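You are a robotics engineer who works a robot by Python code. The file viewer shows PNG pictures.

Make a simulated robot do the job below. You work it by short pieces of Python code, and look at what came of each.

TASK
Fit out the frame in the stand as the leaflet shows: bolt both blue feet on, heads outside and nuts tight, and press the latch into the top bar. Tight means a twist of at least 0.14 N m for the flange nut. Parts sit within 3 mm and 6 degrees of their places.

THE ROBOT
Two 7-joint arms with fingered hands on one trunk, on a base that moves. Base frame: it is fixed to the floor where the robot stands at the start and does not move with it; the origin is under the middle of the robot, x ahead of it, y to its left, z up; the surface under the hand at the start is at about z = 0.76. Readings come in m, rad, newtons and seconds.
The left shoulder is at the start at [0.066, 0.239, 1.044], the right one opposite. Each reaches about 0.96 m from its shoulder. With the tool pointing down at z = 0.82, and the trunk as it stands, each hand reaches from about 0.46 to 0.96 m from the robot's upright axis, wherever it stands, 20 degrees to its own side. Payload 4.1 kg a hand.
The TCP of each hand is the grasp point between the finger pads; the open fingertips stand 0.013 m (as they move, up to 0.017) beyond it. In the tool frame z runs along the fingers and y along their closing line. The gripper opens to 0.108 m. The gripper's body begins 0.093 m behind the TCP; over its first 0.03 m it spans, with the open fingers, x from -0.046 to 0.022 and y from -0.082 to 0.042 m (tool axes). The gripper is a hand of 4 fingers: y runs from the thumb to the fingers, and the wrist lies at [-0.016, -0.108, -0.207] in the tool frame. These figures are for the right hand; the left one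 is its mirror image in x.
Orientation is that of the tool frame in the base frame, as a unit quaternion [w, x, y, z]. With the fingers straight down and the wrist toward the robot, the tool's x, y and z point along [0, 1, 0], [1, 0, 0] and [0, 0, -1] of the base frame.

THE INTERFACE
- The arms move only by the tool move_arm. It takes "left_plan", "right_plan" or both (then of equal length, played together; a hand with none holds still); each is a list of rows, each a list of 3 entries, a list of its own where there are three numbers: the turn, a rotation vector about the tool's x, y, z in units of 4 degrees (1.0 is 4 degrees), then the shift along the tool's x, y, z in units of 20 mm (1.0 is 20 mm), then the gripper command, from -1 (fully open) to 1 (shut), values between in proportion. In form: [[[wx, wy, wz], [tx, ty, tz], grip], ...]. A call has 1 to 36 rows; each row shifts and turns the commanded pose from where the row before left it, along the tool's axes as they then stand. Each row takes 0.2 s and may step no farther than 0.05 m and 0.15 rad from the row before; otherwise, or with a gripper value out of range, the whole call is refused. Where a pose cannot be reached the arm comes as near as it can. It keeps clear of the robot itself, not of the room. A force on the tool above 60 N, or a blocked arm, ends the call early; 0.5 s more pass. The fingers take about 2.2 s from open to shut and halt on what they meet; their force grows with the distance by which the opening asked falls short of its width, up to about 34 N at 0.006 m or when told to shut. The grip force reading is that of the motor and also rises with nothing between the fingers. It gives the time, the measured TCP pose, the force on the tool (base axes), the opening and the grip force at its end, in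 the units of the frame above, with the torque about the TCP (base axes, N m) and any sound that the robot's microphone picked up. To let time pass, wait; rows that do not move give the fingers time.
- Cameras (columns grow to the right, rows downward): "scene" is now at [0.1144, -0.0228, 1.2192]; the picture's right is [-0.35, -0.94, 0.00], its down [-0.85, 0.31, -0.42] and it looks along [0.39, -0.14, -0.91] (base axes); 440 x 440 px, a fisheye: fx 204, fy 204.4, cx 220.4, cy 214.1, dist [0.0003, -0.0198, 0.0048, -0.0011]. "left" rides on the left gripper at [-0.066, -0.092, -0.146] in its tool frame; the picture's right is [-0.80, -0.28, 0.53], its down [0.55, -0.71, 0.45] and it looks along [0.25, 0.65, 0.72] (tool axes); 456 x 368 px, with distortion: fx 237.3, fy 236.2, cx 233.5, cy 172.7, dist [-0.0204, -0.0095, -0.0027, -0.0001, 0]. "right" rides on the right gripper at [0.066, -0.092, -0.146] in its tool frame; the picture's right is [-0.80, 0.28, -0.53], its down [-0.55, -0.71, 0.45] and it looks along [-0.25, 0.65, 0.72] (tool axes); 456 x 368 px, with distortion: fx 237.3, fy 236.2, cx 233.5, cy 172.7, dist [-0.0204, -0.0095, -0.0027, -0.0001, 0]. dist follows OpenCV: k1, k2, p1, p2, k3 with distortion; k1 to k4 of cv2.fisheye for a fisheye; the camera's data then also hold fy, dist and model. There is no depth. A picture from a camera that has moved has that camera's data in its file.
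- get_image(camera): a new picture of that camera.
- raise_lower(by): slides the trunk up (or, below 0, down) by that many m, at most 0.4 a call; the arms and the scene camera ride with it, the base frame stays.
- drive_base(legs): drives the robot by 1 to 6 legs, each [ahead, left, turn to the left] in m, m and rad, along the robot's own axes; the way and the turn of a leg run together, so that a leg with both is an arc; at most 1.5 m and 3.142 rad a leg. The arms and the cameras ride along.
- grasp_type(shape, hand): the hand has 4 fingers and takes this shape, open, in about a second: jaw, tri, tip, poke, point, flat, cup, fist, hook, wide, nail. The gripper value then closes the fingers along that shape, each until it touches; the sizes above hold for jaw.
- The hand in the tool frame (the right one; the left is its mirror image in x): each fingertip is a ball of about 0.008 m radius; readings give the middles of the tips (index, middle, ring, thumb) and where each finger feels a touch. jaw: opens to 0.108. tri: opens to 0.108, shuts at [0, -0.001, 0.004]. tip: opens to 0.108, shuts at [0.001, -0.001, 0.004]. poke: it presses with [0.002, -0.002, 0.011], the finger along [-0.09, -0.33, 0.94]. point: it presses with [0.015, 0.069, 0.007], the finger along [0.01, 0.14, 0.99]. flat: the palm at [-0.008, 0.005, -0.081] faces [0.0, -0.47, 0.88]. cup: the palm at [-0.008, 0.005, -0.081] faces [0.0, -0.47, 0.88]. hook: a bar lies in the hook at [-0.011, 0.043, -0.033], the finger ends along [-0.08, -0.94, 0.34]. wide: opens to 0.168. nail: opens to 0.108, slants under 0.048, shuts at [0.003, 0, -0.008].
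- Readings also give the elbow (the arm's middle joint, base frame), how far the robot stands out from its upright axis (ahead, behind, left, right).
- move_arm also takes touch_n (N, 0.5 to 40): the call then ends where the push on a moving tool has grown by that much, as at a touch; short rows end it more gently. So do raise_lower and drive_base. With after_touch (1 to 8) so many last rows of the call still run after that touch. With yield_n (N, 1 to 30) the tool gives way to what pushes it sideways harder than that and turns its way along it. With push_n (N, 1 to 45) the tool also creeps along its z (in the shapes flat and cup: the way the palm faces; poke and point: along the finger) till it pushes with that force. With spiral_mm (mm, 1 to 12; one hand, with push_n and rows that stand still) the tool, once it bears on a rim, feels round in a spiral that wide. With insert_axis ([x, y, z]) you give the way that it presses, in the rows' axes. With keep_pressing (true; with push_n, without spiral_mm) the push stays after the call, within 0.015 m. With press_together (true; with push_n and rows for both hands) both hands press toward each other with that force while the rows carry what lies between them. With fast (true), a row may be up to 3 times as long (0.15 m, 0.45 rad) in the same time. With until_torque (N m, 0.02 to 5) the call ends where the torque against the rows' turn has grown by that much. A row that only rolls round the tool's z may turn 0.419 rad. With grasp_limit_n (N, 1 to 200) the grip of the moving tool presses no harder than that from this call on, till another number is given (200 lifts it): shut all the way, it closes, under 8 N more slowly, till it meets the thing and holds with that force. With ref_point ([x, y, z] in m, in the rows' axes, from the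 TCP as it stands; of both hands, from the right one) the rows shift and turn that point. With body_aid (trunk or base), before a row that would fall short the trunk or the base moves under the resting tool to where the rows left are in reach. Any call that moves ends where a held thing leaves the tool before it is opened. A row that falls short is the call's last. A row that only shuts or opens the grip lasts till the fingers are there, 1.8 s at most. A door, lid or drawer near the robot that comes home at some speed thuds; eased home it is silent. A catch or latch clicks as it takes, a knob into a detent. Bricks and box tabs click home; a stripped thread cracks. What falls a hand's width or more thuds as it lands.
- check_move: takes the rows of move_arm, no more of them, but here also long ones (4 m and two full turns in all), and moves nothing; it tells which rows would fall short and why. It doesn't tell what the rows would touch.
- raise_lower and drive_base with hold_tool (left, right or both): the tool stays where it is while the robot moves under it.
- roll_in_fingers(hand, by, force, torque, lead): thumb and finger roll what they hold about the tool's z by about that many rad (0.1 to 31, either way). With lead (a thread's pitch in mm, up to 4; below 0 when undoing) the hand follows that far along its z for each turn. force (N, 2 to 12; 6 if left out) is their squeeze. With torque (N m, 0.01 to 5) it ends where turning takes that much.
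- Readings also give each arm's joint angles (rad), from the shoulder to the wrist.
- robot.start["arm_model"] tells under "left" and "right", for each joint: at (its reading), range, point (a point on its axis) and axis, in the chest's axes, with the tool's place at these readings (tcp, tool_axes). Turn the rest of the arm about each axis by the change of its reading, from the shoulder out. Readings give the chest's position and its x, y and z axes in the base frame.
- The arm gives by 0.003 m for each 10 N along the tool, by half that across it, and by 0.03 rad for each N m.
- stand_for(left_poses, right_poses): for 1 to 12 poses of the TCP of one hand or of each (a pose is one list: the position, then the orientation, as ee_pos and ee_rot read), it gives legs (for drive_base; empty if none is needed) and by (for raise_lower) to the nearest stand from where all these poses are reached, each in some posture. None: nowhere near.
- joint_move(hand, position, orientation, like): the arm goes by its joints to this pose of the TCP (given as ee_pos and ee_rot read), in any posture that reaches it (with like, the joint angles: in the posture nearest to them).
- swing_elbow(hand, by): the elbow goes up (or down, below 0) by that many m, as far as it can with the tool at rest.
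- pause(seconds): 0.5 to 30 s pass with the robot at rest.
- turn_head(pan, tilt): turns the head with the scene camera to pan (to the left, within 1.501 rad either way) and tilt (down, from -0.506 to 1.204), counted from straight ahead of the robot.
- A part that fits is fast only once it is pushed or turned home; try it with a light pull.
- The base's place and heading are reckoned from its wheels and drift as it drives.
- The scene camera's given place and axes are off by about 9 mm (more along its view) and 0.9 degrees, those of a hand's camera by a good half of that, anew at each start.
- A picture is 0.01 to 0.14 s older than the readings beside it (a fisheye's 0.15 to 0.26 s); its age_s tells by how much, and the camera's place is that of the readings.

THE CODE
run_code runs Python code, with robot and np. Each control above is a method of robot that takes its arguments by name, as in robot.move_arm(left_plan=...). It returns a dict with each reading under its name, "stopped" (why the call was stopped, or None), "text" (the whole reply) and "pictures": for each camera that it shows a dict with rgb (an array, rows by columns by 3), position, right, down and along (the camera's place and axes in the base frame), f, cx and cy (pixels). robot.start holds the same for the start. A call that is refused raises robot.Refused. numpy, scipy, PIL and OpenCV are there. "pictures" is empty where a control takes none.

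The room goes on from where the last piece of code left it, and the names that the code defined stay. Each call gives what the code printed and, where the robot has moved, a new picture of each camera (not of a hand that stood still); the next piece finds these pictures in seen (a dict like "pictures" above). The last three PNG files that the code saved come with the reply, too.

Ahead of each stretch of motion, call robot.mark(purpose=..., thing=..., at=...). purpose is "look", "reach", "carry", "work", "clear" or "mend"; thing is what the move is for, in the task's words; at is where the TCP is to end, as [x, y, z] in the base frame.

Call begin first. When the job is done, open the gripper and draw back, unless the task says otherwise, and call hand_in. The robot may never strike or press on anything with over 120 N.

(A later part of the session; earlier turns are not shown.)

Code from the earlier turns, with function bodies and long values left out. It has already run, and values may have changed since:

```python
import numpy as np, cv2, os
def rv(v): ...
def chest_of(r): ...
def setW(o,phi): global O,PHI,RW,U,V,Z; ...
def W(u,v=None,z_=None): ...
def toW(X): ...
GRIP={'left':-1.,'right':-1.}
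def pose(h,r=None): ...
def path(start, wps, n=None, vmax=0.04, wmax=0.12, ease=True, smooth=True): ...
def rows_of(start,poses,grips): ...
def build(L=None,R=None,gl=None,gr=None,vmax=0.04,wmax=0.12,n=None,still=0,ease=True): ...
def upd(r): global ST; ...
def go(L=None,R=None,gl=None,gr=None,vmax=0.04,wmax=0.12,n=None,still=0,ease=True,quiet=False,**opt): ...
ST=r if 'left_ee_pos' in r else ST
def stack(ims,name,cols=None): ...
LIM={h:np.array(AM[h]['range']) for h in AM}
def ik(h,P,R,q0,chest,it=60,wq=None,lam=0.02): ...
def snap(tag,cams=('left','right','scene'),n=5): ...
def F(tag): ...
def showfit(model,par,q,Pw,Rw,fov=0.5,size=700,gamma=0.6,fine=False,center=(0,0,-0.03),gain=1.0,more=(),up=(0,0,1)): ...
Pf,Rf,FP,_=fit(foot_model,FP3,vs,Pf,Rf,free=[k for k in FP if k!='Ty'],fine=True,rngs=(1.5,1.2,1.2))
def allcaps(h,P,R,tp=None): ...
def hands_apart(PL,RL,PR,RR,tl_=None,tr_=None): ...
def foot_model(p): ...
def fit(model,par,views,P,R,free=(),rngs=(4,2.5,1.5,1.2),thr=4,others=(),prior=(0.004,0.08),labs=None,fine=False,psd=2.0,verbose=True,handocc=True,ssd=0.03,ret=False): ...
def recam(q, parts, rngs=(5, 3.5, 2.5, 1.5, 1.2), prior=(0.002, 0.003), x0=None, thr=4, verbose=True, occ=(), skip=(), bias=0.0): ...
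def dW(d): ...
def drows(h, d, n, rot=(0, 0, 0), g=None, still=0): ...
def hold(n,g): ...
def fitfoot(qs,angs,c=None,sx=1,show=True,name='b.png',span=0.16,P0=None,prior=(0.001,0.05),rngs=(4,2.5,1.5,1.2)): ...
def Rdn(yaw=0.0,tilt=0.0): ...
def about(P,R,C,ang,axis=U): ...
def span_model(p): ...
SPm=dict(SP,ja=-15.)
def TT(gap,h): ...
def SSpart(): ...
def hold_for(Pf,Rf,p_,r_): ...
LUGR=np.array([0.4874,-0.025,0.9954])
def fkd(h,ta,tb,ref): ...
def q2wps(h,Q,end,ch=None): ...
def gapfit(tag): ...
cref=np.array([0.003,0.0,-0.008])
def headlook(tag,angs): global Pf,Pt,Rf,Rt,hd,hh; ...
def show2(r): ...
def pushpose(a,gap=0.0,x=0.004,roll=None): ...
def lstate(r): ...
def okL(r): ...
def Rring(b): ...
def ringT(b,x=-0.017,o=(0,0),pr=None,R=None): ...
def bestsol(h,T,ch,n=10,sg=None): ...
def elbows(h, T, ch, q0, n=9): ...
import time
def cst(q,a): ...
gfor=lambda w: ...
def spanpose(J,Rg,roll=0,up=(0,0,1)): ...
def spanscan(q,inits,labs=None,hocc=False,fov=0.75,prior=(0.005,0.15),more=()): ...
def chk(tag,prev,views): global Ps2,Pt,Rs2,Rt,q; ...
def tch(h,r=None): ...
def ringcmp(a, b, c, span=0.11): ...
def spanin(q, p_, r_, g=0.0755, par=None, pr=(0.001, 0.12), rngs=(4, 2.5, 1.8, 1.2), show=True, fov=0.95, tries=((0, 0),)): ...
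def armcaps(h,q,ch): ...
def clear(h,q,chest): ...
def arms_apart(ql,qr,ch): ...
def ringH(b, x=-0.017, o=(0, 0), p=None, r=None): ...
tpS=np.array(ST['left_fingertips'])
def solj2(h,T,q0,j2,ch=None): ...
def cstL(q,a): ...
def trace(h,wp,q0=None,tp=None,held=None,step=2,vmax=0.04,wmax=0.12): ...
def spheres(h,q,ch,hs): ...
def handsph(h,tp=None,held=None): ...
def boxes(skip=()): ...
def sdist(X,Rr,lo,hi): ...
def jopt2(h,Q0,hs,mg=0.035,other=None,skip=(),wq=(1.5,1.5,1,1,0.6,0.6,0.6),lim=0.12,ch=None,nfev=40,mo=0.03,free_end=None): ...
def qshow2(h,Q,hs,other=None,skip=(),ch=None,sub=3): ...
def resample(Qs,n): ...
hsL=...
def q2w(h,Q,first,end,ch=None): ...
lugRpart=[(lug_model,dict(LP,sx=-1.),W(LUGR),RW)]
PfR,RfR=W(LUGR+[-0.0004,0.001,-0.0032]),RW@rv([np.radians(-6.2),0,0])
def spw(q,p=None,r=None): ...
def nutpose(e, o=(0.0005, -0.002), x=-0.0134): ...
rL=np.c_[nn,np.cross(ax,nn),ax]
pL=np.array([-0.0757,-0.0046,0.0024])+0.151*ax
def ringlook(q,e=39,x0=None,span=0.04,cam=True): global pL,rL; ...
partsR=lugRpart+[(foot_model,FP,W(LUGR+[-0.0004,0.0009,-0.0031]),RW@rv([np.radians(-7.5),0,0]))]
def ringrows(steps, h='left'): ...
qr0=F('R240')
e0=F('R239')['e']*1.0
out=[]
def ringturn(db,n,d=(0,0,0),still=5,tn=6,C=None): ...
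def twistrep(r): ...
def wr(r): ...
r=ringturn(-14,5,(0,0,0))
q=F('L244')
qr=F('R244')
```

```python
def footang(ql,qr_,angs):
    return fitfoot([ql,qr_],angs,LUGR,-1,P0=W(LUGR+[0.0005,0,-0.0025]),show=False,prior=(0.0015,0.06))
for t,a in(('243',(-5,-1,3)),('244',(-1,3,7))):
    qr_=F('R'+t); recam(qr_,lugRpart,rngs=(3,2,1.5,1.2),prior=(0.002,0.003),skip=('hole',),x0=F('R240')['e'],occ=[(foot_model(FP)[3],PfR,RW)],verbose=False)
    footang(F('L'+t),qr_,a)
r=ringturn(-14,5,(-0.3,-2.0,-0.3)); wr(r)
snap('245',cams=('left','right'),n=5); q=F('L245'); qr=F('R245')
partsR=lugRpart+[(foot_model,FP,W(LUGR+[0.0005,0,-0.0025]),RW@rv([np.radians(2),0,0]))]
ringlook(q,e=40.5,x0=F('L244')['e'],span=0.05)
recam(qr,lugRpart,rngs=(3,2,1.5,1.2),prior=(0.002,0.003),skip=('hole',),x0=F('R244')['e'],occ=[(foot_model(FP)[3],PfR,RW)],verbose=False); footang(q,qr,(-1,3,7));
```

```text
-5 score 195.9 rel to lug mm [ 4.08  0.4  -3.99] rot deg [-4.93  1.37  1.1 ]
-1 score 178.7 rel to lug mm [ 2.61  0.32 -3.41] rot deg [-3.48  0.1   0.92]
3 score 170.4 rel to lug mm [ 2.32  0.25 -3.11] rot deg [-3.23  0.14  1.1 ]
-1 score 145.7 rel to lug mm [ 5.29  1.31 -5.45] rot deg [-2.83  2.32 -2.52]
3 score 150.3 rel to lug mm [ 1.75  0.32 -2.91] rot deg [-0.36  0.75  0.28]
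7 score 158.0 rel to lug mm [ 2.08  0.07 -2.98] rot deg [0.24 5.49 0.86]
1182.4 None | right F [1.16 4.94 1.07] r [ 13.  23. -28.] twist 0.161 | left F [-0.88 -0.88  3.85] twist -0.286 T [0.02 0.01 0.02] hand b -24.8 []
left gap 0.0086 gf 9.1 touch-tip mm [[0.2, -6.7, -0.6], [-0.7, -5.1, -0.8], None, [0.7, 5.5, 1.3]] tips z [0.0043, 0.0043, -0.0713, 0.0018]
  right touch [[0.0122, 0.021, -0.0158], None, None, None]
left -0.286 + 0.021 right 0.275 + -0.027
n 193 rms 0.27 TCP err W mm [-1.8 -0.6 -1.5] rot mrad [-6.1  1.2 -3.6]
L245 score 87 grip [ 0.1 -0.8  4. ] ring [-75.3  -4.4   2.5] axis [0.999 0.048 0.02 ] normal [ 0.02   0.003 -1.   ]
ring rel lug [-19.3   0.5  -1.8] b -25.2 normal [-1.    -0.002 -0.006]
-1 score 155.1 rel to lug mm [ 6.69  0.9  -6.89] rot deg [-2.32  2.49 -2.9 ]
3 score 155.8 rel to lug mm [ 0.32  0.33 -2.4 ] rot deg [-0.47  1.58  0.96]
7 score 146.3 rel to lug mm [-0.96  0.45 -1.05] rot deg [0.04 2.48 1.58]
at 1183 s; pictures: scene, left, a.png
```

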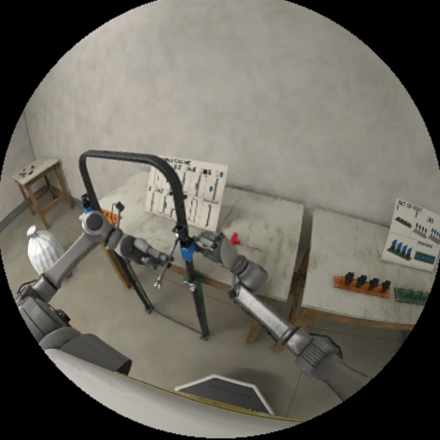

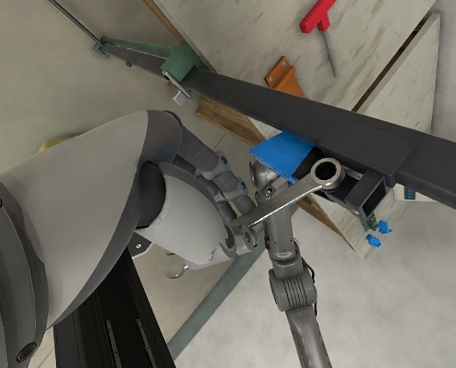

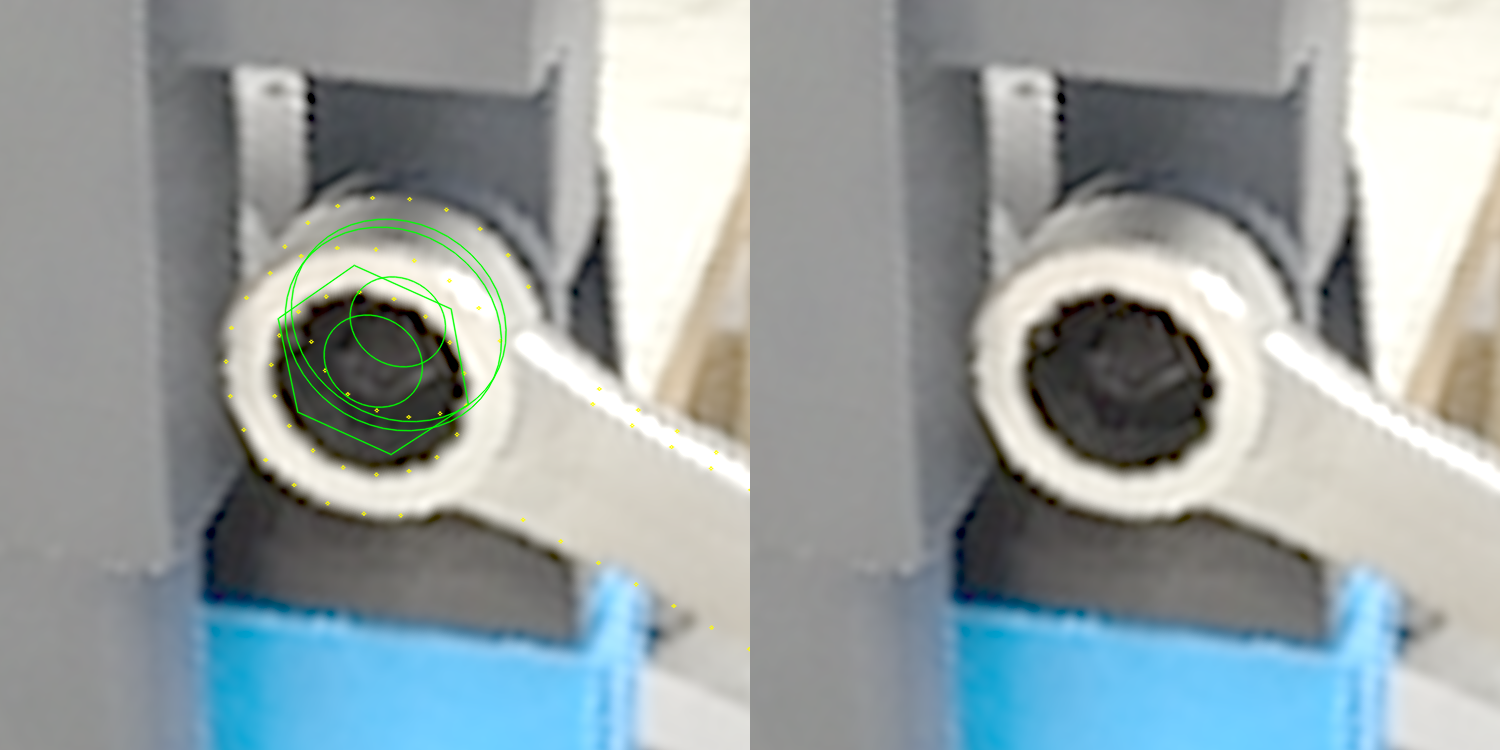

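```python
robot.mark(purpose='clear',thing='right flange nut',at=ringH(-18,-0.045)[0].tolist())
r=ringturn(7,3,(-0.5,0.3,0.0),still=5); wr(r)
snap('246',cams=('left',),n=5); q=F('L246'); ringlook(q,e=40.5,x0=F('L245')['e'],span=0.05);
```

```text
1184.8 None | right F [0.11 0.21 0.03] r [  4.  24. -48.] twist 0.011 | left F [-0.01  1.09  0.43] twist -0.005 T [-0.01 -0.03  0.01] hand b -18.3 []
left gap 0.0097 gf 9.7 touch-tip mm [[0.2, -5.3, 0.3], [1.4, -7.5, 0.7], None, [-1.2, 5.8, -0.1]] tips z [0.0047, 0.0036, -0.0713, 0.0026]
  right touch None
left -0.005 + -0.005 right 0.011 + 0.008
n 224 rms 0.28 TCP err W mm [-2.5 -1.   0.2] rot mrad [-5.4  0.6 -7.4]
L246 score 94 grip [-0.2 -0.3  4. ] ring [-75.5  -4.2   1.5] axis [0.998 0.052 0.033] normal [ 0.033  0.011 -0.999]
ring rel lug [-22.3  -0.3  -0.9] b -18.7 normal [-1.    -0.008 -0.021]
at 1185 s; pictures: scene, left, a.png
```

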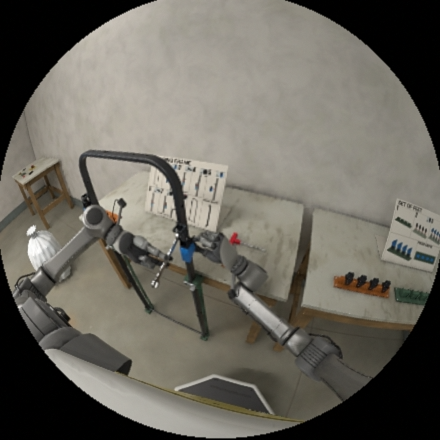

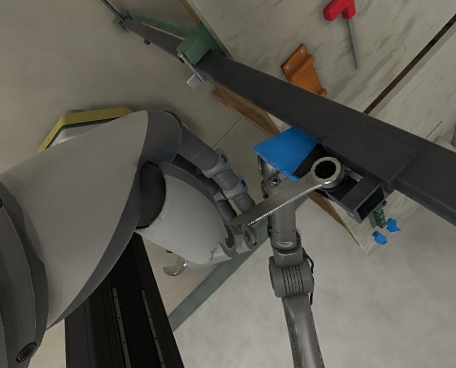

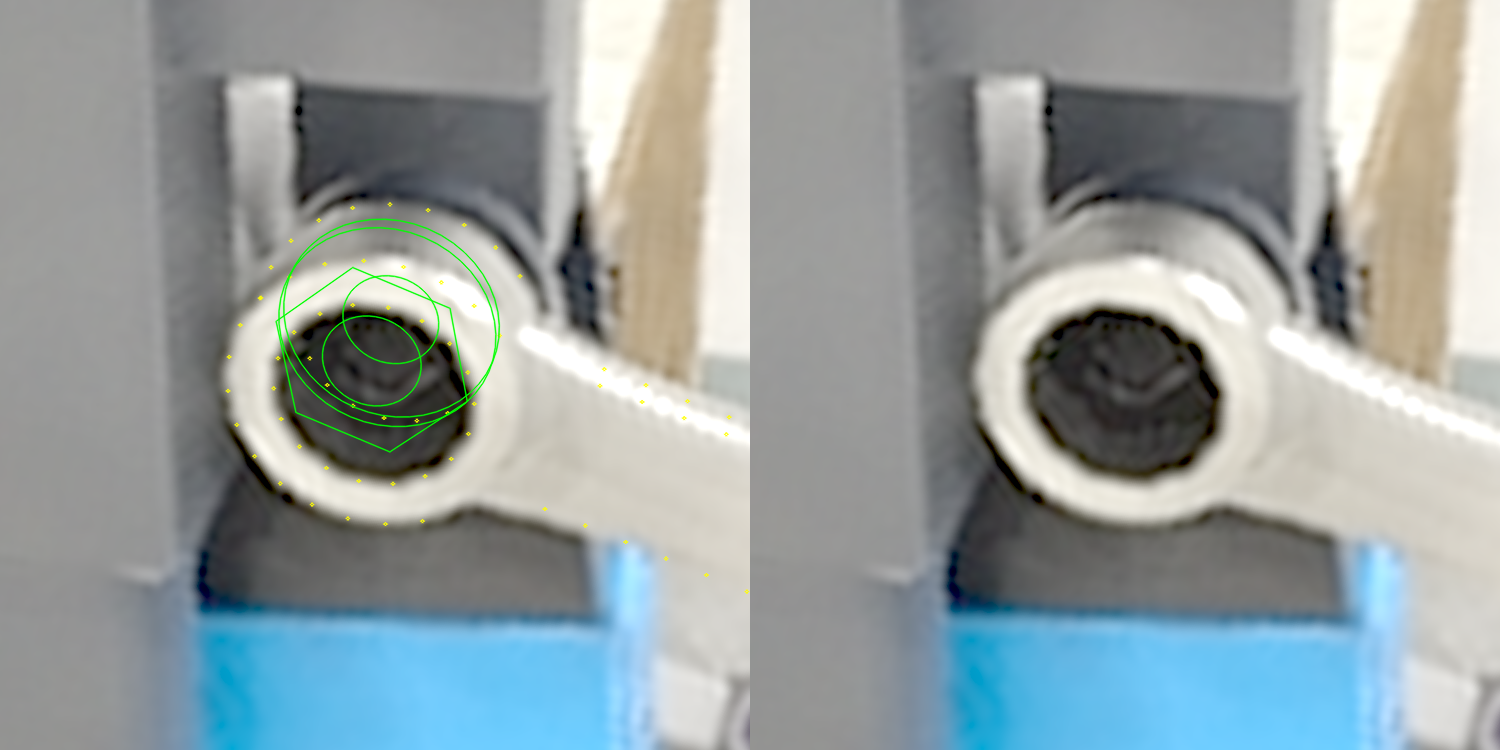

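```python
st_=[(-0.2,1.1,0.4,0),(-1.1,1.3,0.45,0.3),(-2.1,1.3,0.45,-0.3),(-3.0,1.3,0.45,0)]
r=upd(robot.move_arm(left_plan=ringrows(st_)+hold(3,1.0),right_plan=drows('right',[0.002,0.005,0],4,still=3),touch_n=3)); twistrep(r)
snap('247',cams=('left',),n=5); q=F('L247'); partsR=lugRpart+[(foot_model,FP,W(LUGR+[0.0,0.0005,-0.003]),RW@rv([np.radians(-5),0,0]))]
ringlook(q,e=40.5,x0=F('L246')['e'],span=0.05); print(fkd('left','L246','L247',pL+rL@[0,0,-0.151]))
```

```text
1190.7 None | right F [-0.17  0.15  0.03] r [  7.  30. -48.] twist 0.008 | left F [ 0.29 -0.06 -0.02] twist 0.0 T [-0.01  0.01 -0.03] hand b -16.3 []
left gap 0.0103 gf 8.7 touch-tip mm [[0.5, -5.4, -0.7], [0.0, -7.2, -0.1], None, [0.2, 5.8, -0.2]] tips z [0.0047, 0.0036, -0.0713, 0.0026]
  right touch None
n 246 rms 0.26 TCP err W mm [-1.4 -0.5 -2.9] rot mrad [-2.   3.5 -9.3]
L247 score 90 grip [-0.1 -0.4  3.9] ring [-75.5  -3.9   2. ] axis [0.999 0.046 0.025] normal [ 0.025  0.011 -1.   ]
ring rel lug [-24.4   0.3  -1.3] b -18.6 normal [-1.     0.002 -0.016]
(array([-3.49,  0.46, -0.22]), array([-3.94,  0.09,  2.7 ]))
at 1191 s; pictures: scene, right, left, a.png
```

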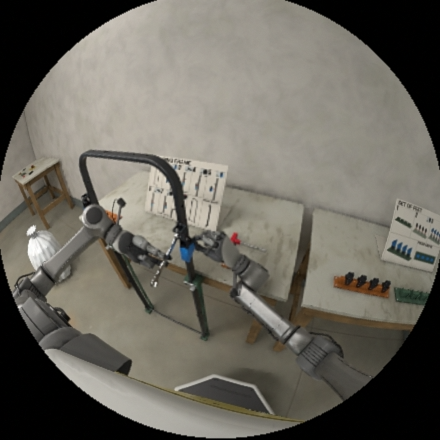

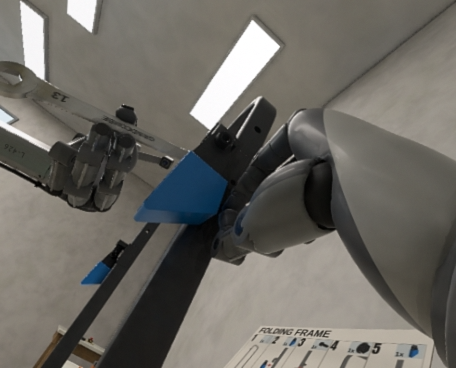

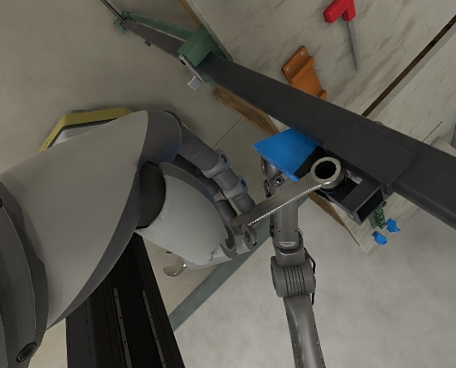

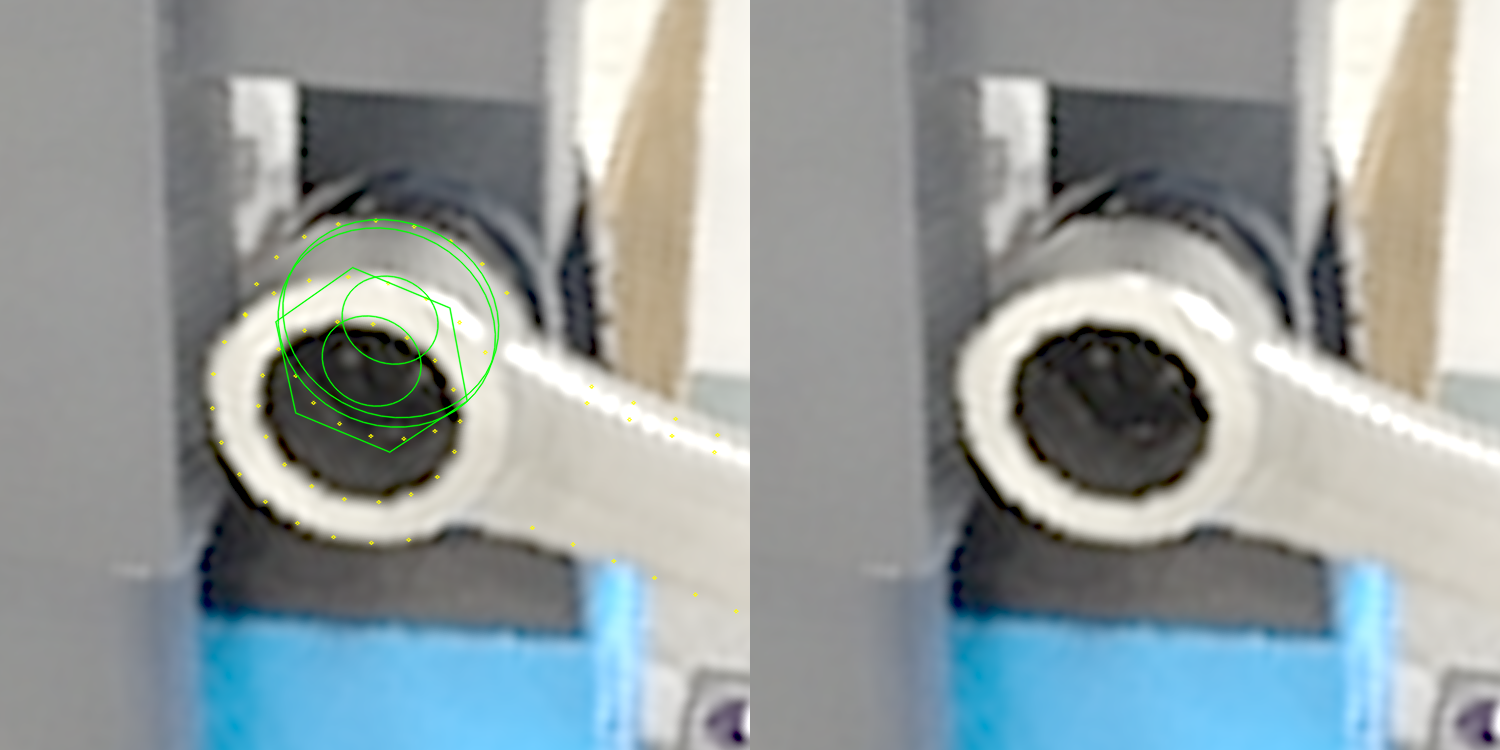

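```python
ch=chest_of(ST); ql0=np.array(ST['left_joint angles']); qr0_=np.array(ST['right_joint angles'])
DG=0.039
pR0=np.array([0.0755+DG-0.151,-0.0005,0.0038]); rR0=np.array([[0,0,-1.],[0,-1,0],[-1,0,0]]).T   # spanner in the right hand: ring toward +x
rR0=np.c_[[0,0,1.],np.cross([-1.,0,0],[0,0,1.]),[-1.,0,0]]
def rightfor(TL,p=None,r=None):
    p=pL if p is None else p; r=rL if r is None else r
    return hold_for(TL[0]+TL[1]@p,TL[1]@r,pR0,rR0)
print(rR0,np.linalg.det(rR0))
Tlay=(W(0.632,0.1135,0.7832),Rdn(0,0)); qlay,_=solj2('right',Tlay,[0.99,0.16,-1.3,1.5,0.34,-1.52,1.56],0.25); print(qlay.round(2))
hsR=handsph('right',TT(0.03,'right')); lo_,hi_,ks=boxes(); out=[]; wq=np.array((1.5,1.5,1,1,0.6,0.6,0.6))
for u in(0.54,0.60,0.66):
  for v in(-0.12,-0.17):
    for z_ in(0.94,1.0):
      for ps in(-15,0,15):
        for b in(-45,-70,-90,-110):
          R=rv([0,0,np.radians(ps)])@Rring(b); TL=(W(u,v,z_),R); TR=rightfor(TL)
          ql,e1=ik('left',*TL,np.array([-0.1,0.7,0.1,1.9,-1.3,1.0,-2.3]),ch,40); qr_,e2=ik('right',*TR,np.array([0.3,0.3,-0.8,1.7,1.2,0.3,1.0]),ch,40)
          if max(e1,e2)>1e-3: continue
          mg=min(np.min(np.minimum(q_-LIM[h][:,0],LIM[h][:,1]-q_)) for h,q_ in(('left',ql),('right',qr_)))
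          cl=min(sdist(*spheres('left',ql,ch,hsL)[:2],lo_,hi_).min(),sdist(*spheres('right',qr_,ch,hsR)[:2],lo_,hi_).min())
          if mg<0.25 or cl<0.035: continue
          out.append((round(np.linalg.norm((ql-ql0)*wq)+np.linalg.norm((qr_-qr0_)*wq)+np.linalg.norm((qr_-qlay)*wq),2),u,v,z_,ps,b,round(mg,2),round(cl,3),ql.round(2).tolist(),qr_.round(2).tolist()))
out.sort(); print(len(out))
for o in out[:8]: print(o)
for o in [o for o in out if o[5]==-90][:6]: print(o)
```

```text
[[ 0.  0. -1.]
 [ 0.  1.  0.]
 [ 1. -0.  0.]] 1.0
[ 1.14  0.25 -1.49  1.59  0.48 -1.46  1.76]
10
(np.float64(5.14), 0.6, -0.12, 0.94, 15, -110, np.float64(0.38), np.float64(0.038), [-0.07, 1.19, -0.71, 2.13, -2.22, -0.58, -1.99], [0.16, 0.37, -0.99, 2.09, 0.89, -0.05, 0.69])
(np.float64(5.32), 0.66, -0.12, 0.94, 15, -110, np.float64(0.35), np.float64(0.063), [-0.03, 1.03, -0.79, 2.16, -2.11, -0.48, -2.24], [0.18, 0.57, -1.03, 2.16, 0.89, 0.08, 0.78])
(np.float64(5.44), 0.54, -0.17, 0.94, 15, -110, np.float64(0.38), np.float64(0.068), [-0.31, 1.34, -0.56, 2.14, -2.35, -0.75, -1.82], [0.0, 0.16, -0.99, 2.08, 0.84, -0.2, 0.52])
(np.float64(5.5), 0.6, -0.17, 0.94, 15, -110, np.float64(0.31), np.float64(0.088), [-0.21, 1.22, -0.69, 2.2, -2.27, -0.63, -2.03], [0.02, 0.34, -1.0, 2.18, 0.86, -0.12, 0.6])
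(np.float64(5.58), 0.54, -0.17, 0.94, 15, -70, np.float64(0.25), np.float64(0.077), [-0.62, 0.47, 0.19, 2.26, -1.41, 0.81, -2.52], [-0.17, 0.03, -1.0, 2.23, 0.27, -0.78, 1.45])
(np.float64(5.67), 0.66, -0.17, 0.94, 15, -110, np.float64(0.26), np.float64(0.104), [-0.13, 1.07, -0.82, 2.23, -2.14, -0.54, -2.29], [0.05, 0.55, -1.03, 2.25, 0.86, 0.02, 0.69])
(np.float64(6.3), 0.66, -0.12, 0.94, 0, -110, np.float64(0.26), np.float64(0.049), [0.28, 1.18, -1.01, 2.09, -2.33, -0.57, -1.82], [-0.2, 0.26, -0.76, 2.25, 0.91, -0.19, 0.43])
(np.float64(6.53), 0.6, -0.17, 0.94, 0, -110, np.float64(0.28), np.float64(0.064), [0.1, 1.35, -0.93, 2.13, -2.43, -0.73, -1.72], [-0.33, 0.1, -0.87, 2.23, 0.81, -0.24, 0.31])
at 1191 s; pictures: none, as the robot has not moved
```

```python
out=[]; qln=np.array([0.3,0.3,-0.3,1.9,0,-1.5,0.2]); t0=time.time()
for u in(0.6,0.68,0.76):
  for v in(-0.13,-0.06,0.03):
    for z_ in(0.9,0.97):
      for ps in(0,15,30):
        for b in(-18,-50,-90,-115,-140):
          R=rv([0,0,np.radians(ps)])@Rring(b); TL=(W(u,v,z_),R); TR=rightfor(TL)
          ql,e1=ik('left',*TL,np.array([-0.1,0.9,-0.1,1.9,-1.2,1.0,-2.0]) if b>-80 else np.array([-0.07,1.19,-0.71,2.13,-2.2,-0.58,-1.99]),ch,30)
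          if e1>1e-3: continue
          qr_,e2=ik('right',*TR,np.array([0.16,0.37,-0.99,2.09,0.89,-0.05,0.69]),ch,30)
          if e2>1e-3: continue
          mg=min(np.min(np.minimum(q_-LIM[h][:,0],LIM[h][:,1]-q_)) for h,q_ in(('left',ql),('right',qr_)))
          cl=min(sdist(*spheres('left',ql,ch,hsL)[:2],lo_,hi_).min(),sdist(*spheres('right',qr_,ch,hsR)[:2],lo_,hi_).min())
          if mg<0.25 or cl<0.035: continue
          out.append((float(round(np.linalg.norm((ql-ql0)*wq)+np.linalg.norm((qr_-qr0_)*wq)+np.linalg.norm((qr_-qlay)*wq)+np.linalg.norm((ql-qln)*wq),2)),u,v,z_,ps,b,float(round(mg,2)),float(round(cl,3)),ql.round(2).tolist(),qr_.round(2).tolist()))
out.sort(); print(len(out),time.time()-t0)
for o in out[:10]: print(o)
print()
for o in [o for o in out if o[2]>0][:5]: print(o)
```

```text
37 3.092841148376465
(7.19, 0.6, -0.13, 0.9, 30, -115, 0.44, 0.065, [-0.28, 0.96, -0.65, 2.08, -2.21, -0.65, -2.32], [0.71, 0.54, -1.56, 1.85, 0.96, 0.56, 0.89])
(7.27, 0.6, -0.13, 0.97, 30, -140, 0.35, 0.065, [-0.22, 1.03, -0.55, 2.16, -2.35, -0.73, -2.46], [0.8, 0.52, -1.53, 1.82, 0.76, 0.74, 0.8])
(7.32, 0.6, -0.13, 0.97, 30, -115, 0.25, 0.066, [-0.33, 0.99, -0.52, 2.26, -2.04, -0.52, -2.46], [0.66, 0.58, -1.37, 2.05, 1.06, 0.33, 0.82])
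(7.32, 0.68, -0.06, 0.97, 30, -140, 0.43, 0.041, [-0.02, 0.76, -0.61, 2.08, -2.35, -0.5, -2.57], [0.87, 0.66, -1.56, 1.7, 0.69, 0.95, 1.01])
(7.34, 0.68, -0.06, 0.9, 15, -115, 0.55, 0.051, [0.1, 0.89, -0.8, 1.95, -2.32, -0.48, -2.08], [0.51, 0.69, -1.33, 1.91, 0.98, 0.51, 0.83])
(7.37, 0.6, -0.13, 0.9, 15, -140, 0.26, 0.043, [-0.02, 1.06, -0.75, 1.91, -2.6, -0.92, -2.11], [0.52, 0.47, -1.41, 1.78, 0.74, 0.69, 0.57])
(7.37, 0.6, -0.13, 0.9, 30, -90, 0.32, 0.068, [-0.39, 0.92, -0.58, 2.19, -1.84, -0.39, -2.37], [0.35, 0.51, -1.1, 2.06, 1.2, -0.16, 0.86])
(7.4, 0.68, -0.06, 0.97, 15, -115, 0.4, 0.048, [0.08, 0.91, -0.67, 2.11, -2.15, -0.32, -2.2], [0.41, 0.69, -1.09, 2.1, 1.02, 0.24, 0.79])
(7.41, 0.68, -0.06, 0.9, 15, -90, 0.41, 0.055, [-0.03, 0.83, -0.66, 2.06, -1.96, -0.13, -2.15], [0.15, 0.54, -0.85, 2.11, 1.08, -0.19, 0.92])
(7.44, 0.68, -0.06, 0.97, 30, -115, 0.3, 0.061, [-0.19, 0.58, -0.49, 2.17, -1.99, -0.19, -2.7], [0.85, 0.77, -1.55, 1.94, 0.93, 0.63, 1.12])

(7.87, 0.68, 0.03, 0.97, 30, -90, 0.37, 0.039, [-0.13, 0.07, -0.07, 2.15, -2.31, 0.58, -2.24], [1.07, 0.82, -1.66, 1.87, 1.11, 0.5, 1.51])
(8.66, 0.76, 0.03, 0.97, 30, -90, 0.27, 0.09, [-0.16, -0.13, -0.18, 2.13, -2.5, 0.58, -2.3], [1.05, 0.97, -1.73, 1.87, 0.91, 0.63, 1.67])
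at 1191 s; pictures: none, as the robot has not moved
```

```python
out=[]; t0=time.time()
for u in(0.58,0.66,0.74):
  for v in(-0.13,-0.06,0.03):
    for z_ in(0.92,1.0):
      for ps in(0,15,30):
        for b in(130,155,180,210,240):
          R=rv([0,0,np.radians(ps)])@Rring(b); TL=(W(u,v,z_),R); TR=rightfor(TL)
          ql,e1=ik('left',*TL,np.array([-0.1,0.6,-0.7,2.0,-0.2,0.7,0.2]),ch,30)
          if e1>1e-3: continue
          qr_,e2=ik('right',*TR,np.array([0.4,0.4,-0.8,1.8,0,0.9,0.8]),ch,30)
          if e2>1e-3: continue
          mg=min(np.min(np.minimum(q_-LIM[h][:,0],LIM[h][:,1]-q_)) for h,q_ in(('left',ql),('right',qr_)))
          cl=min(sdist(*spheres('left',ql,ch,hsL)[:2],lo_,hi_).min(),sdist(*spheres('right',qr_,ch,hsR)[:2],lo_,hi_).min())
          if mg<0.25 or cl<0.035: continue
          out.append((float(round(np.linalg.norm((ql-ql0)*wq)+np.linalg.norm((qr_-qr0_)*wq)+np.linalg.norm((qr_-qlay)*wq)+np.linalg.norm((ql-qln)*wq),2)),u,v,z_,ps,b,float(round(mg,2)),float(round(cl,3)),ql.round(2).tolist(),qr_.round(2).tolist()))
out.sort(); print(len(out),time.time()-t0,ql0,qr0_)
for o in out[:10]: print(o)
print()
for o in [o for o in out if o[2]>0][:6]: print(o)
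```

```text
28 2.3729119300842285 [-0.115  1.08   0.073  1.885 -1.145  1.351 -1.63 ] [ 0.59  -0.023 -0.925  1.108 -0.126  0.941  0.656]
(6.03, 0.58, -0.13, 1.0, 30, 155, 0.4, 0.055, [-0.18, 0.94, -0.5, 2.11, -0.05, 1.01, 0.36], [0.79, 0.2, -1.11, 1.32, -0.17, 1.33, 0.72])
(6.08, 0.58, -0.13, 1.0, 30, 180, 0.3, 0.047, [-0.29, 0.87, -0.5, 2.21, 0.12, 0.84, 0.54], [0.7, 0.25, -1.15, 1.44, -0.03, 1.09, 0.96])
(6.15, 0.58, -0.13, 1.0, 30, 130, 0.45, 0.066, [-0.1, 1.01, -0.48, 2.07, -0.23, 1.11, 0.17], [0.86, 0.19, -1.05, 1.28, -0.35, 1.49, 0.47])
(6.16, 0.66, -0.13, 1.0, 30, 155, 0.33, 0.069, [-0.1, 0.8, -0.64, 2.18, -0.15, 0.82, 0.34], [0.7, 0.37, -1.05, 1.48, -0.19, 1.37, 0.77])
(6.22, 0.58, -0.13, 1.0, 15, 155, 0.53, 0.042, [0.01, 1.0, -0.63, 1.99, -0.04, 1.22, 0.49], [0.63, 0.28, -1.03, 1.55, -0.24, 1.05, 0.64])
(6.24, 0.66, -0.13, 1.0, 30, 130, 0.37, 0.054, [-0.0, 0.9, -0.63, 2.15, -0.33, 0.9, 0.18], [0.77, 0.35, -0.99, 1.45, -0.36, 1.53, 0.52])
(6.28, 0.66, -0.13, 1.0, 30, 180, 0.25, 0.065, [-0.22, 0.71, -0.64, 2.26, 0.01, 0.66, 0.49], [0.62, 0.42, -1.11, 1.58, -0.04, 1.13, 1.0])
(6.34, 0.58, -0.13, 1.0, 15, 180, 0.42, 0.06, [-0.1, 0.99, -0.63, 2.09, 0.13, 1.03, 0.69], [0.52, 0.29, -1.06, 1.64, -0.09, 0.83, 0.84])
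(6.34, 0.74, -0.06, 1.0, 30, 180, 0.39, 0.043, [-0.0, 0.5, -0.74, 2.12, -0.01, 0.5, 0.48], [0.67, 0.53, -1.04, 1.43, 0.02, 1.35, 1.08])
(6.47, 0.74, -0.13, 1.0, 30, 155, 0.32, 0.071, [-0.02, 0.65, -0.79, 2.19, -0.25, 0.64, 0.31], [0.62, 0.52, -0.99, 1.58, -0.18, 1.44, 0.81])

(7.01, 0.74, 0.03, 1.0, 30, 240, 0.27, 0.058, [-0.12, -0.01, -0.49, 2.25, 0.31, -0.29, 0.8], [0.72, 0.74, -1.21, 1.6, 0.32, 0.78, 1.74])
at 1191 s; pictures: none, as the robot has not moved
```

```python
st_=[(-1.2,0,0,0.3),(-2.6,0,0,-0.3),(-4.2,-0.1,0,0),(-6.0,-0.3,0,0)]
r=upd(robot.move_arm(left_plan=ringrows(st_)+hold(1,1.0),right_plan=drows('right',[0.018,0.002,0],5),touch_n=2.5)); tch('left'); print(r['stopped'],RW.T@r['left_force'])
snap('248',cams=('left',),n=4); q=F('L248'); p_,r_=ringlook(q,e=40.5,x0=F('L247')['e'],span=0.06)
P_,R_=spw(q,p_,r_); xr=(toW(P_+R_@[0,0,-0.151])-LUGR)[0]; ringin=p_+r_@[0,0,-0.151]
HO=(W(0.59,-0.14,1.0),rv([0,0,np.radians(25)])@Rring(155))
if not r['stopped'] and xr<-0.028 and abs(ringin[2]-0.0023)<0.002:
    P,R=pose('left'); Pr_,Rr_=pose('right')
    go(L=[(P+dW([-0.008,-0.003,0]),R),(P+dW([-0.018,-0.035,0.005]),R)],R=[(Pr_+dW([0.05,0,0.005]),Rr_),(Pr_+dW([0.09,-0.025,0.015]),Rr_)],n=6); tch('left')
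```

```text
left gap 0.0093 gf 9.4 touch-tip mm [[0.6, -5.2, 0.1], [0.2, -6.0, 0.6], None, [-0.3, 5.6, -0.4]] tips z [0.0047, 0.0036, -0.0713, 0.0026]
None [ 0.0871  0.4924 -0.6   ]
n 247 rms 0.27 TCP err W mm [-4.1 -0.7  0. ] rot mrad [-3.2  1.2 -9.3]
L248 score 101 grip [-0.1 -0.5  4. ] ring [-75.4  -4.6   1.2] axis [0.998 0.054 0.037] normal [ 0.037  0.012 -0.999]
ring rel lug [-31.6  -1.2  -1. ] b -18.9 normal [-1.    -0.009 -0.022]
t 1193.9 stopped: None
  left W [ 0.4399 -0.1312  0.9783] z [ 1.    -0.012  0.003] y [ 0.006  0.278 -0.961] F [-0.8  0.8 -1. ] T [ 0.02  0.04 -0.02] gap 0.0092 gf 9.6 q [-0.258, 1.094, 0.194, 1.916, -1.1, 1.388, -1.686]
  right W [ 0.5951 -0.0061  0.9617] z [-1.     0.009 -0.   ] y [-0.001 -0.076  0.997] F [ 0.1  1.  -0.2] T [ 0.03 -0.01 -0.03] gap 0.0002 gf 9.8 q [0.445, 0.22, -0.89, 1.466, -0.173, 0.869, 0.763]
  * left_touch [[-0.0099, 0.0056, 0.0045], [0.0079, 0.0074, 0.0033], None, [0.0003, -0.0069, 0.0027]]
  * left joints allow a turn about the tool's z of [1.396, -5.76]
  * right joints allow a turn about the tool's z of [2.094, -6.283]
left gap 0.0092 gf 9.6 touch-tip mm [[-0.8, -6.0, -0.2], [-0.7, -6.3, -0.3], None, [0.4, 5.7, 0.1]] tips z [0.0047, 0.0036, -0.0713, 0.0026]
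at 1194 s; pictures: scene, right, left, a.png
```

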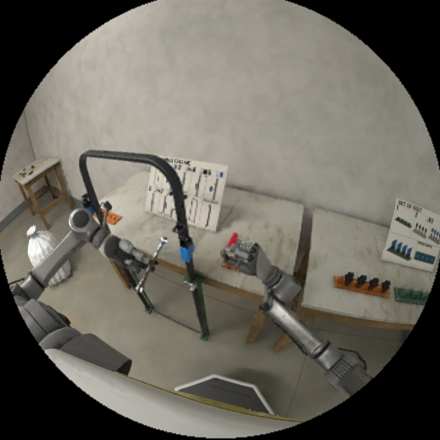

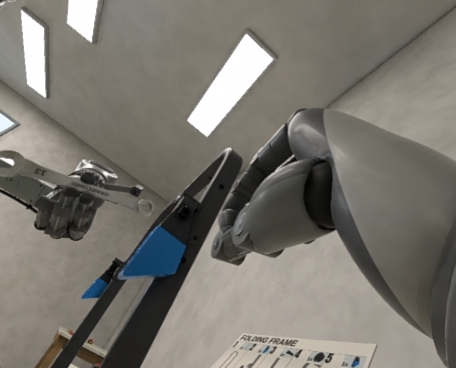

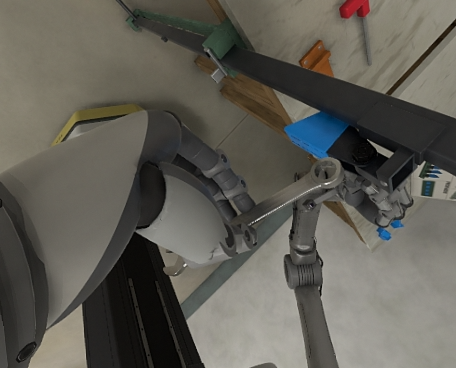

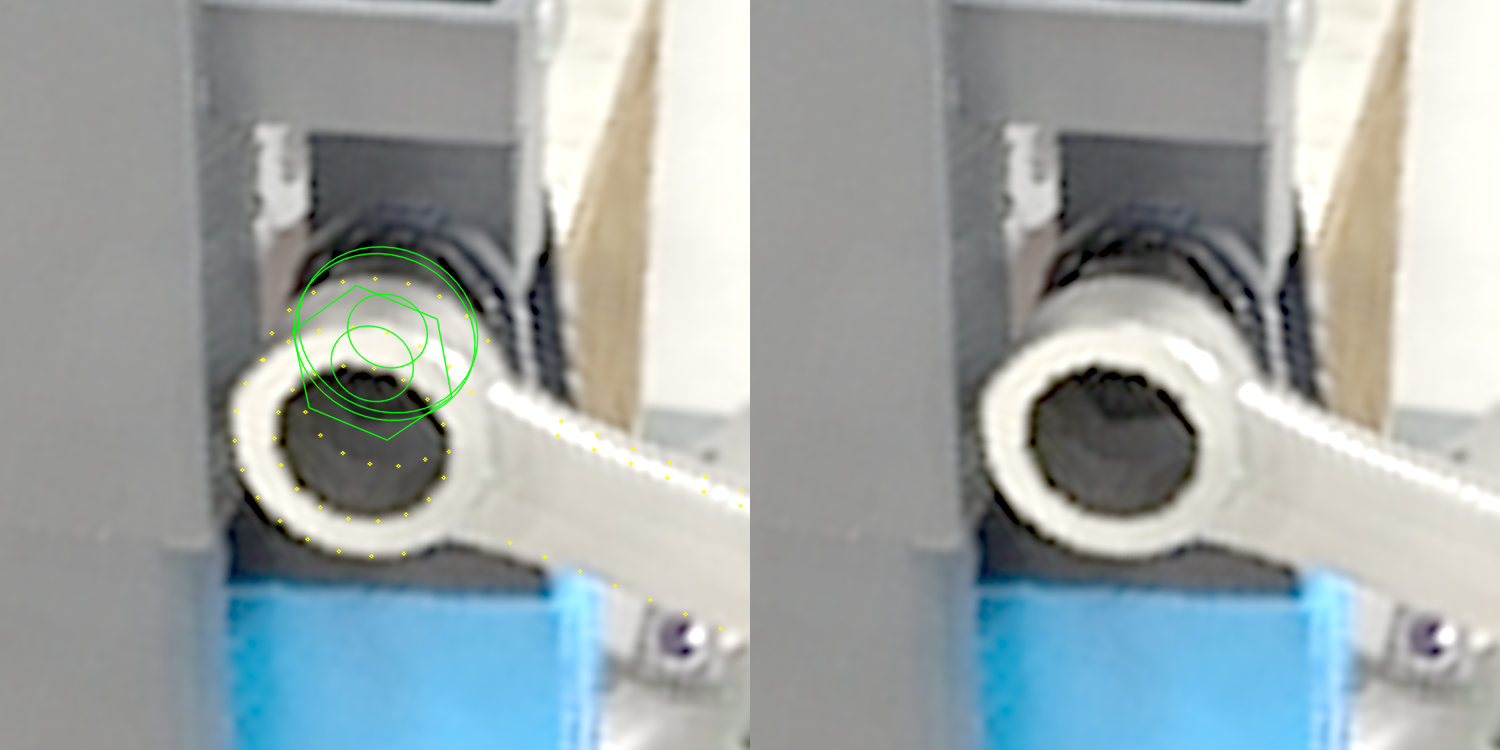

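```python
snap('249',cams=('left','right'),n=8); q=F('L249'); qr=F('R249')
recam(q,lugRpart+SSpart(),rngs=(4,2.5,1.5,1.2),prior=(0.003,0.004),occ=[(span_model(SPm)[3],*spw(q)),(foot_model(FP)[3],PfR,RfR)],x0=F('L248')['e'],skip=('post','hole'))
recam(qr,lugRpart,rngs=(5,3,2,1.5,1.2),prior=(0.002,0.003),skip=('hole',),x0=F('R239')['e'],occ=[(foot_model(FP)[3],PfR,RfR)])
fitfoot([q,qr],(-3,-6,-8),LUGR,-1,P0=W(LUGR+[0,0.0005,-0.0028]),name='a.png',span=0.13)
pL,rL=spanin(q,pL,rL,pr=(0.0003,np.array([0.05,0.05,0.02])),show=False)
ch=chest_of(ST); ql0=np.array(ST['left_joint angles']); qr0_=np.array(ST['right_joint angles'])
TRh=rightfor(HO); TRp=(TRh[0]-TRh[1][:,2]*0.035,TRh[1])
qlh,_=solj2('left',HO,[-0.18,0.94,-0.5,2.11,-0.05,1.01,0.36],0.95); qrh,_=solj2('right',TRp,[0.79,0.2,-1.11,1.32,-0.17,1.33,0.72],0.3)
QL,c_=jopt2('left',np.linspace(ql0,qlh,13),hsL,mg=0.04); qshow2('left',QL,hsL)
QR,c_=jopt2('right',np.linspace(qr0_,qrh,7),handsph('right',TT(0.06,'right')),mg=0.035); qshow2('right',QR,hsR)
```

```text
n 124 rms 0.24 TCP err W mm [-1.7 -1.4 -2. ] rot mrad [-7.9  3.3 -4. ]
n 104 rms 0.32 TCP err W mm [-4.8 -1.2  4.1] rot mrad [2.2 2.1 8.4]
-3 score 216.1 rel to lug mm [ 1.04  0.31 -2.43] rot deg [-5.12  0.84 -1.6 ]
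-6 score 226.4 rel to lug mm [-2.54 -0.09 -0.91] rot deg [-5.3  -0.21  2.55]
-8 score 205.0 rel to lug mm [-0.93  0.59 -1.34] rot deg [-7.45  3.05  1.32]
L249 score 98 grip [-0.2 -0.4  3.9] ring [-75.5  -4.4   1.2] axis [0.998 0.053 0.036] normal [ 0.036  0.013 -0.999]
[-0.26  1.09  0.19  1.92 -1.1   1.39 -1.69] [ 0.439 -0.134  0.979] z [ 1.   -0.01  0.  ] wrist [ 0.23 -0.18  1.08] (0.023, '62-tubeR') 
[-0.29  1.13  0.15  1.93 -0.98  1.39 -1.54] [ 0.447 -0.146  0.989] z [0.99 0.04 0.11] wrist [ 0.23 -0.18  1.07] (0.03, '62-tubeR') 
[-0.31  1.16  0.1   1.95 -0.86  1.38 -1.4 ] [ 0.458 -0.157  1.   ] z [0.97 0.11 0.21] wrist [ 0.23 -0.18  1.06] (0.038, '62-footR') 
[-0.32  1.18  0.04  1.99 -0.75  1.37 -1.24] [ 0.475 -0.164  1.012] z [0.94 0.18 0.29] wrist [ 0.25 -0.18  1.06] (0.038, '62-footR') 
[-0.3   1.18 -0.05  2.01 -0.65  1.33 -1.06] [ 0.49  -0.162  1.014] z [0.9  0.29 0.33] wrist [ 0.26 -0.18  1.04] (0.04, '62-footR') 
[-0.27  1.16 -0.14  2.02 -0.56  1.29 -0.88] [ 0.502 -0.153  1.012] z [0.85 0.41 0.33] wrist [ 0.27 -0.18  1.02] (0.044, '62-footR') 
[-0.25  1.13 -0.22  2.03 -0.48  1.25 -0.69] [ 0.515 -0.146  1.008] z [0.81 0.5  0.3 ] wrist [ 0.28 -0.18  0.99] (0.053, '64-footR') 
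[-0.22  1.1  -0.29  2.04 -0.4   1.22 -0.5 ] [ 0.528 -0.142  1.005] z [0.79 0.56 0.25] wrist [ 0.3  -0.17  0.98] (0.071, '64-footR') 
[-0.21  1.07 -0.35  2.05 -0.33  1.19 -0.32] [ 0.54  -0.14   1.003] z [0.79 0.59 0.19] wrist [ 0.31 -0.17  0.96] (0.074, '41-footR') 
[-0.19  1.04 -0.4   2.07 -0.26  1.16 -0.13] [ 0.553 -0.139  1.002] z [0.8  0.59 0.12] wrist [ 0.33 -0.17  0.95] (0.074, '41-footR') 
[-0.17  1.01 -0.45  2.08 -0.19  1.13  0.04] [ 0.565 -0.139  1.001] z [0.83 0.56 0.07] wrist [ 0.34 -0.17  0.93] (0.072, '57-lugR') 
[-0.15  0.98 -0.5   2.09 -0.13  1.09  0.22] [ 0.578 -0.14   1.   ] z [0.87 0.5  0.02] wrist [ 0.36 -0.17  0.92] (0.069, '57-lugR') 
[-0.14  0.95 -0.55  2.1  -0.07  1.06  0.4 ] [ 0.59 -0.14  1.  ] z [ 0.91  0.42 -0.  ] wrist [ 0.38 -0.17  0.91] (0.071, '53-footR') 
[ 0.44  0.22 -0.89  1.47 -0.17  0.87  0.76] [ 0.594 -0.009  0.964] z [-1.    0.01 -0.  ] wrist [0.8  0.01 0.86] (0.048, '55-bench') 
[ 0.48  0.24 -0.91  1.46 -0.18  0.94  0.76] [ 0.596 -0.023  0.974] z [-1.   -0.05  0.01] wrist [0.8  0.02 0.87] (0.048, '16-bench') 
[ 0.52  0.25 -0.94  1.46 -0.19  1.01  0.75] [ 0.599 -0.036  0.983] z [-0.99 -0.12  0.03] wrist [0.8  0.03 0.88] (0.048, '16-bench') 
[ 0.55  0.27 -0.96  1.46 -0.19  1.08  0.75] [ 0.603 -0.05   0.992] z [-0.98 -0.19  0.03] wrist [0.79 0.03 0.89] (0.05, '16-bench') 
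[ 0.59  0.28 -0.98  1.46 -0.2   1.15  0.74] [ 0.607 -0.064  1.001] z [-0.97 -0.26  0.03] wrist [0.79 0.04 0.9 ] (0.054, '16-bench') 
[ 0.63  0.29 -1.    1.46 -0.21  1.21  0.74] [ 0.611 -0.078  1.009] z [-0.94 -0.33  0.03] wrist [0.78 0.05 0.91] (0.061, '16-bench') 
[ 0.68  0.3  -1.03  1.46 -0.22  1.28  0.73] [ 0.616 -0.091  1.017] z [-0.92 -0.4   0.03] wrist [0.78 0.05 0.92] (0.07, '16-bench')
at 1194 s; pictures: a.png
```

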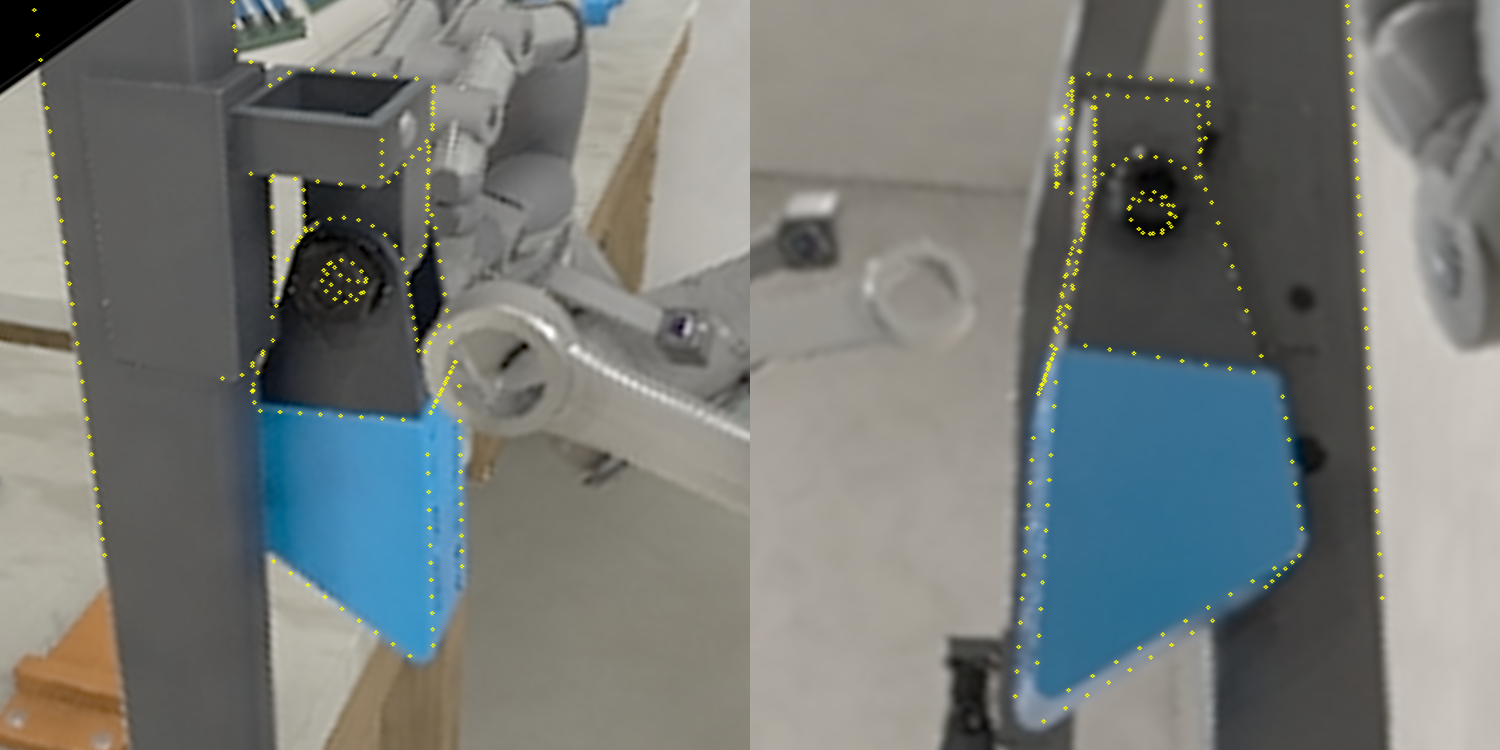

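```python
wl=q2wps('left',QL,HO); wr_=[TRp]
n=path(pose('left'),wl,None,0.04,0.135); print(n)
a=path(pose('left'),wl,n,0.04,0.135); b=path(pose('right'),wr_,n,0.04,0.135); HS=span_model(SPm)[0][::4]@rL.T+pL
tp6=TT(0.108,'right')
def heldap(TL,TR,tp):
    c,nm=allcaps('right',*TR,tp); Xw=HS@TL[1].T+TL[0]; o=9
    for a_,b_,r_ in c:
        t=np.clip((Xw-a_)@(b_-a_)/((b_-a_)@(b_-a_)),0,1); o=min(o,np.linalg.norm(Xw-a_-t[:,None]*(b_-a_),axis=1).min()-r_)
    return round(float(o),4)
dm=[(hands_apart(*x,*y,tl_=tpS,tr_=TT(0.028,'right'))[0],heldap(x,y,TT(0.028,'right'))) for x,y in zip(a,b)]; print(np.min(dm,0),dm[-1], 'at grip',hands_apart(*HO,*TRh,tl_=tpS,tr_=TT(0.028,'right')),hands_apart(*HO,*TRh,tl_=tpS,tr_=TT(0.01,'right')),arms_apart(qlh,qrh,ch))
ck=robot.check_move(**build(L=wl,R=wr_,wmax=0.135,n=n))['text']; print(ck[:200])
if np.min(dm)>0.015 and 'every row' in ck:
    robot.mark(purpose='carry',thing='spanner',at=HO[0].tolist())
    r=upd(robot.grasp_type(shape='tri',hand='right')); GRIP['right']=-1.0
    go(L=wl,R=wr_,gr=gfor(0.028),wmax=0.135,n=n,still=1); tch('left')
```

```text
25
[0.0185 0.0247] (0.0185, 0.0247) at grip (-0.0011, 'f3-f1') (-0.0015, 'f3-f1') (0.166, 'wr-wr')
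every row is in reach
left fingertips at the last pose, as now bent (base frame): [[0.978, 0.771, 1.004], [0.969, 0.785, 1.013], [0.894, 0.761, 1.005], [0.966, 0.786, 0.985]]
right fingertips at the l
t 1200.5 stopped: None
  left W [ 0.5867 -0.1397  0.9977] z [ 0.904  0.426 -0.   ] y [ 0.179 -0.378  0.908] F [-0.2 -0.1 -0.8] T [ 0.03 -0.01  0.01] gap 0.0097 gf 8.6 q [-0.089, 1.066, -0.672, 2.129, 0.066, 1.063, 0.237]
  right W [ 0.6138 -0.0909  1.0174] z [-0.916 -0.399  0.025] y [ 0.208 -0.42   0.883] F [-0.2 -0.6  0. ] T [0.01 0.01 0.02] gap 0.0282 gf 0.0 q [0.656, 0.283, -0.995, 1.459, -0.257, 1.276, 0.761]
  * left_touch [[-0.0092, 0.0063, 0.0044], [0.0105, 0.0066, 0.0037], None, [-0.0006, -0.0072, 0.0026]]
  * left joints allow a turn about the tool's z of [2.967, -1.222]
  * right joints allow a turn about the tool's z of [4.887, -6.283]
left gap 0.0097 gf 8.6 touch-tip mm [[0.3, -5.7, 0.2], [1.9, -7.1, 0.1], None, [-0.5, 5.4, 0.0]] tips z [0.0042, 0.0036, -0.0713, 0.0026]
at 1201 s; pictures: scene, right, left
```

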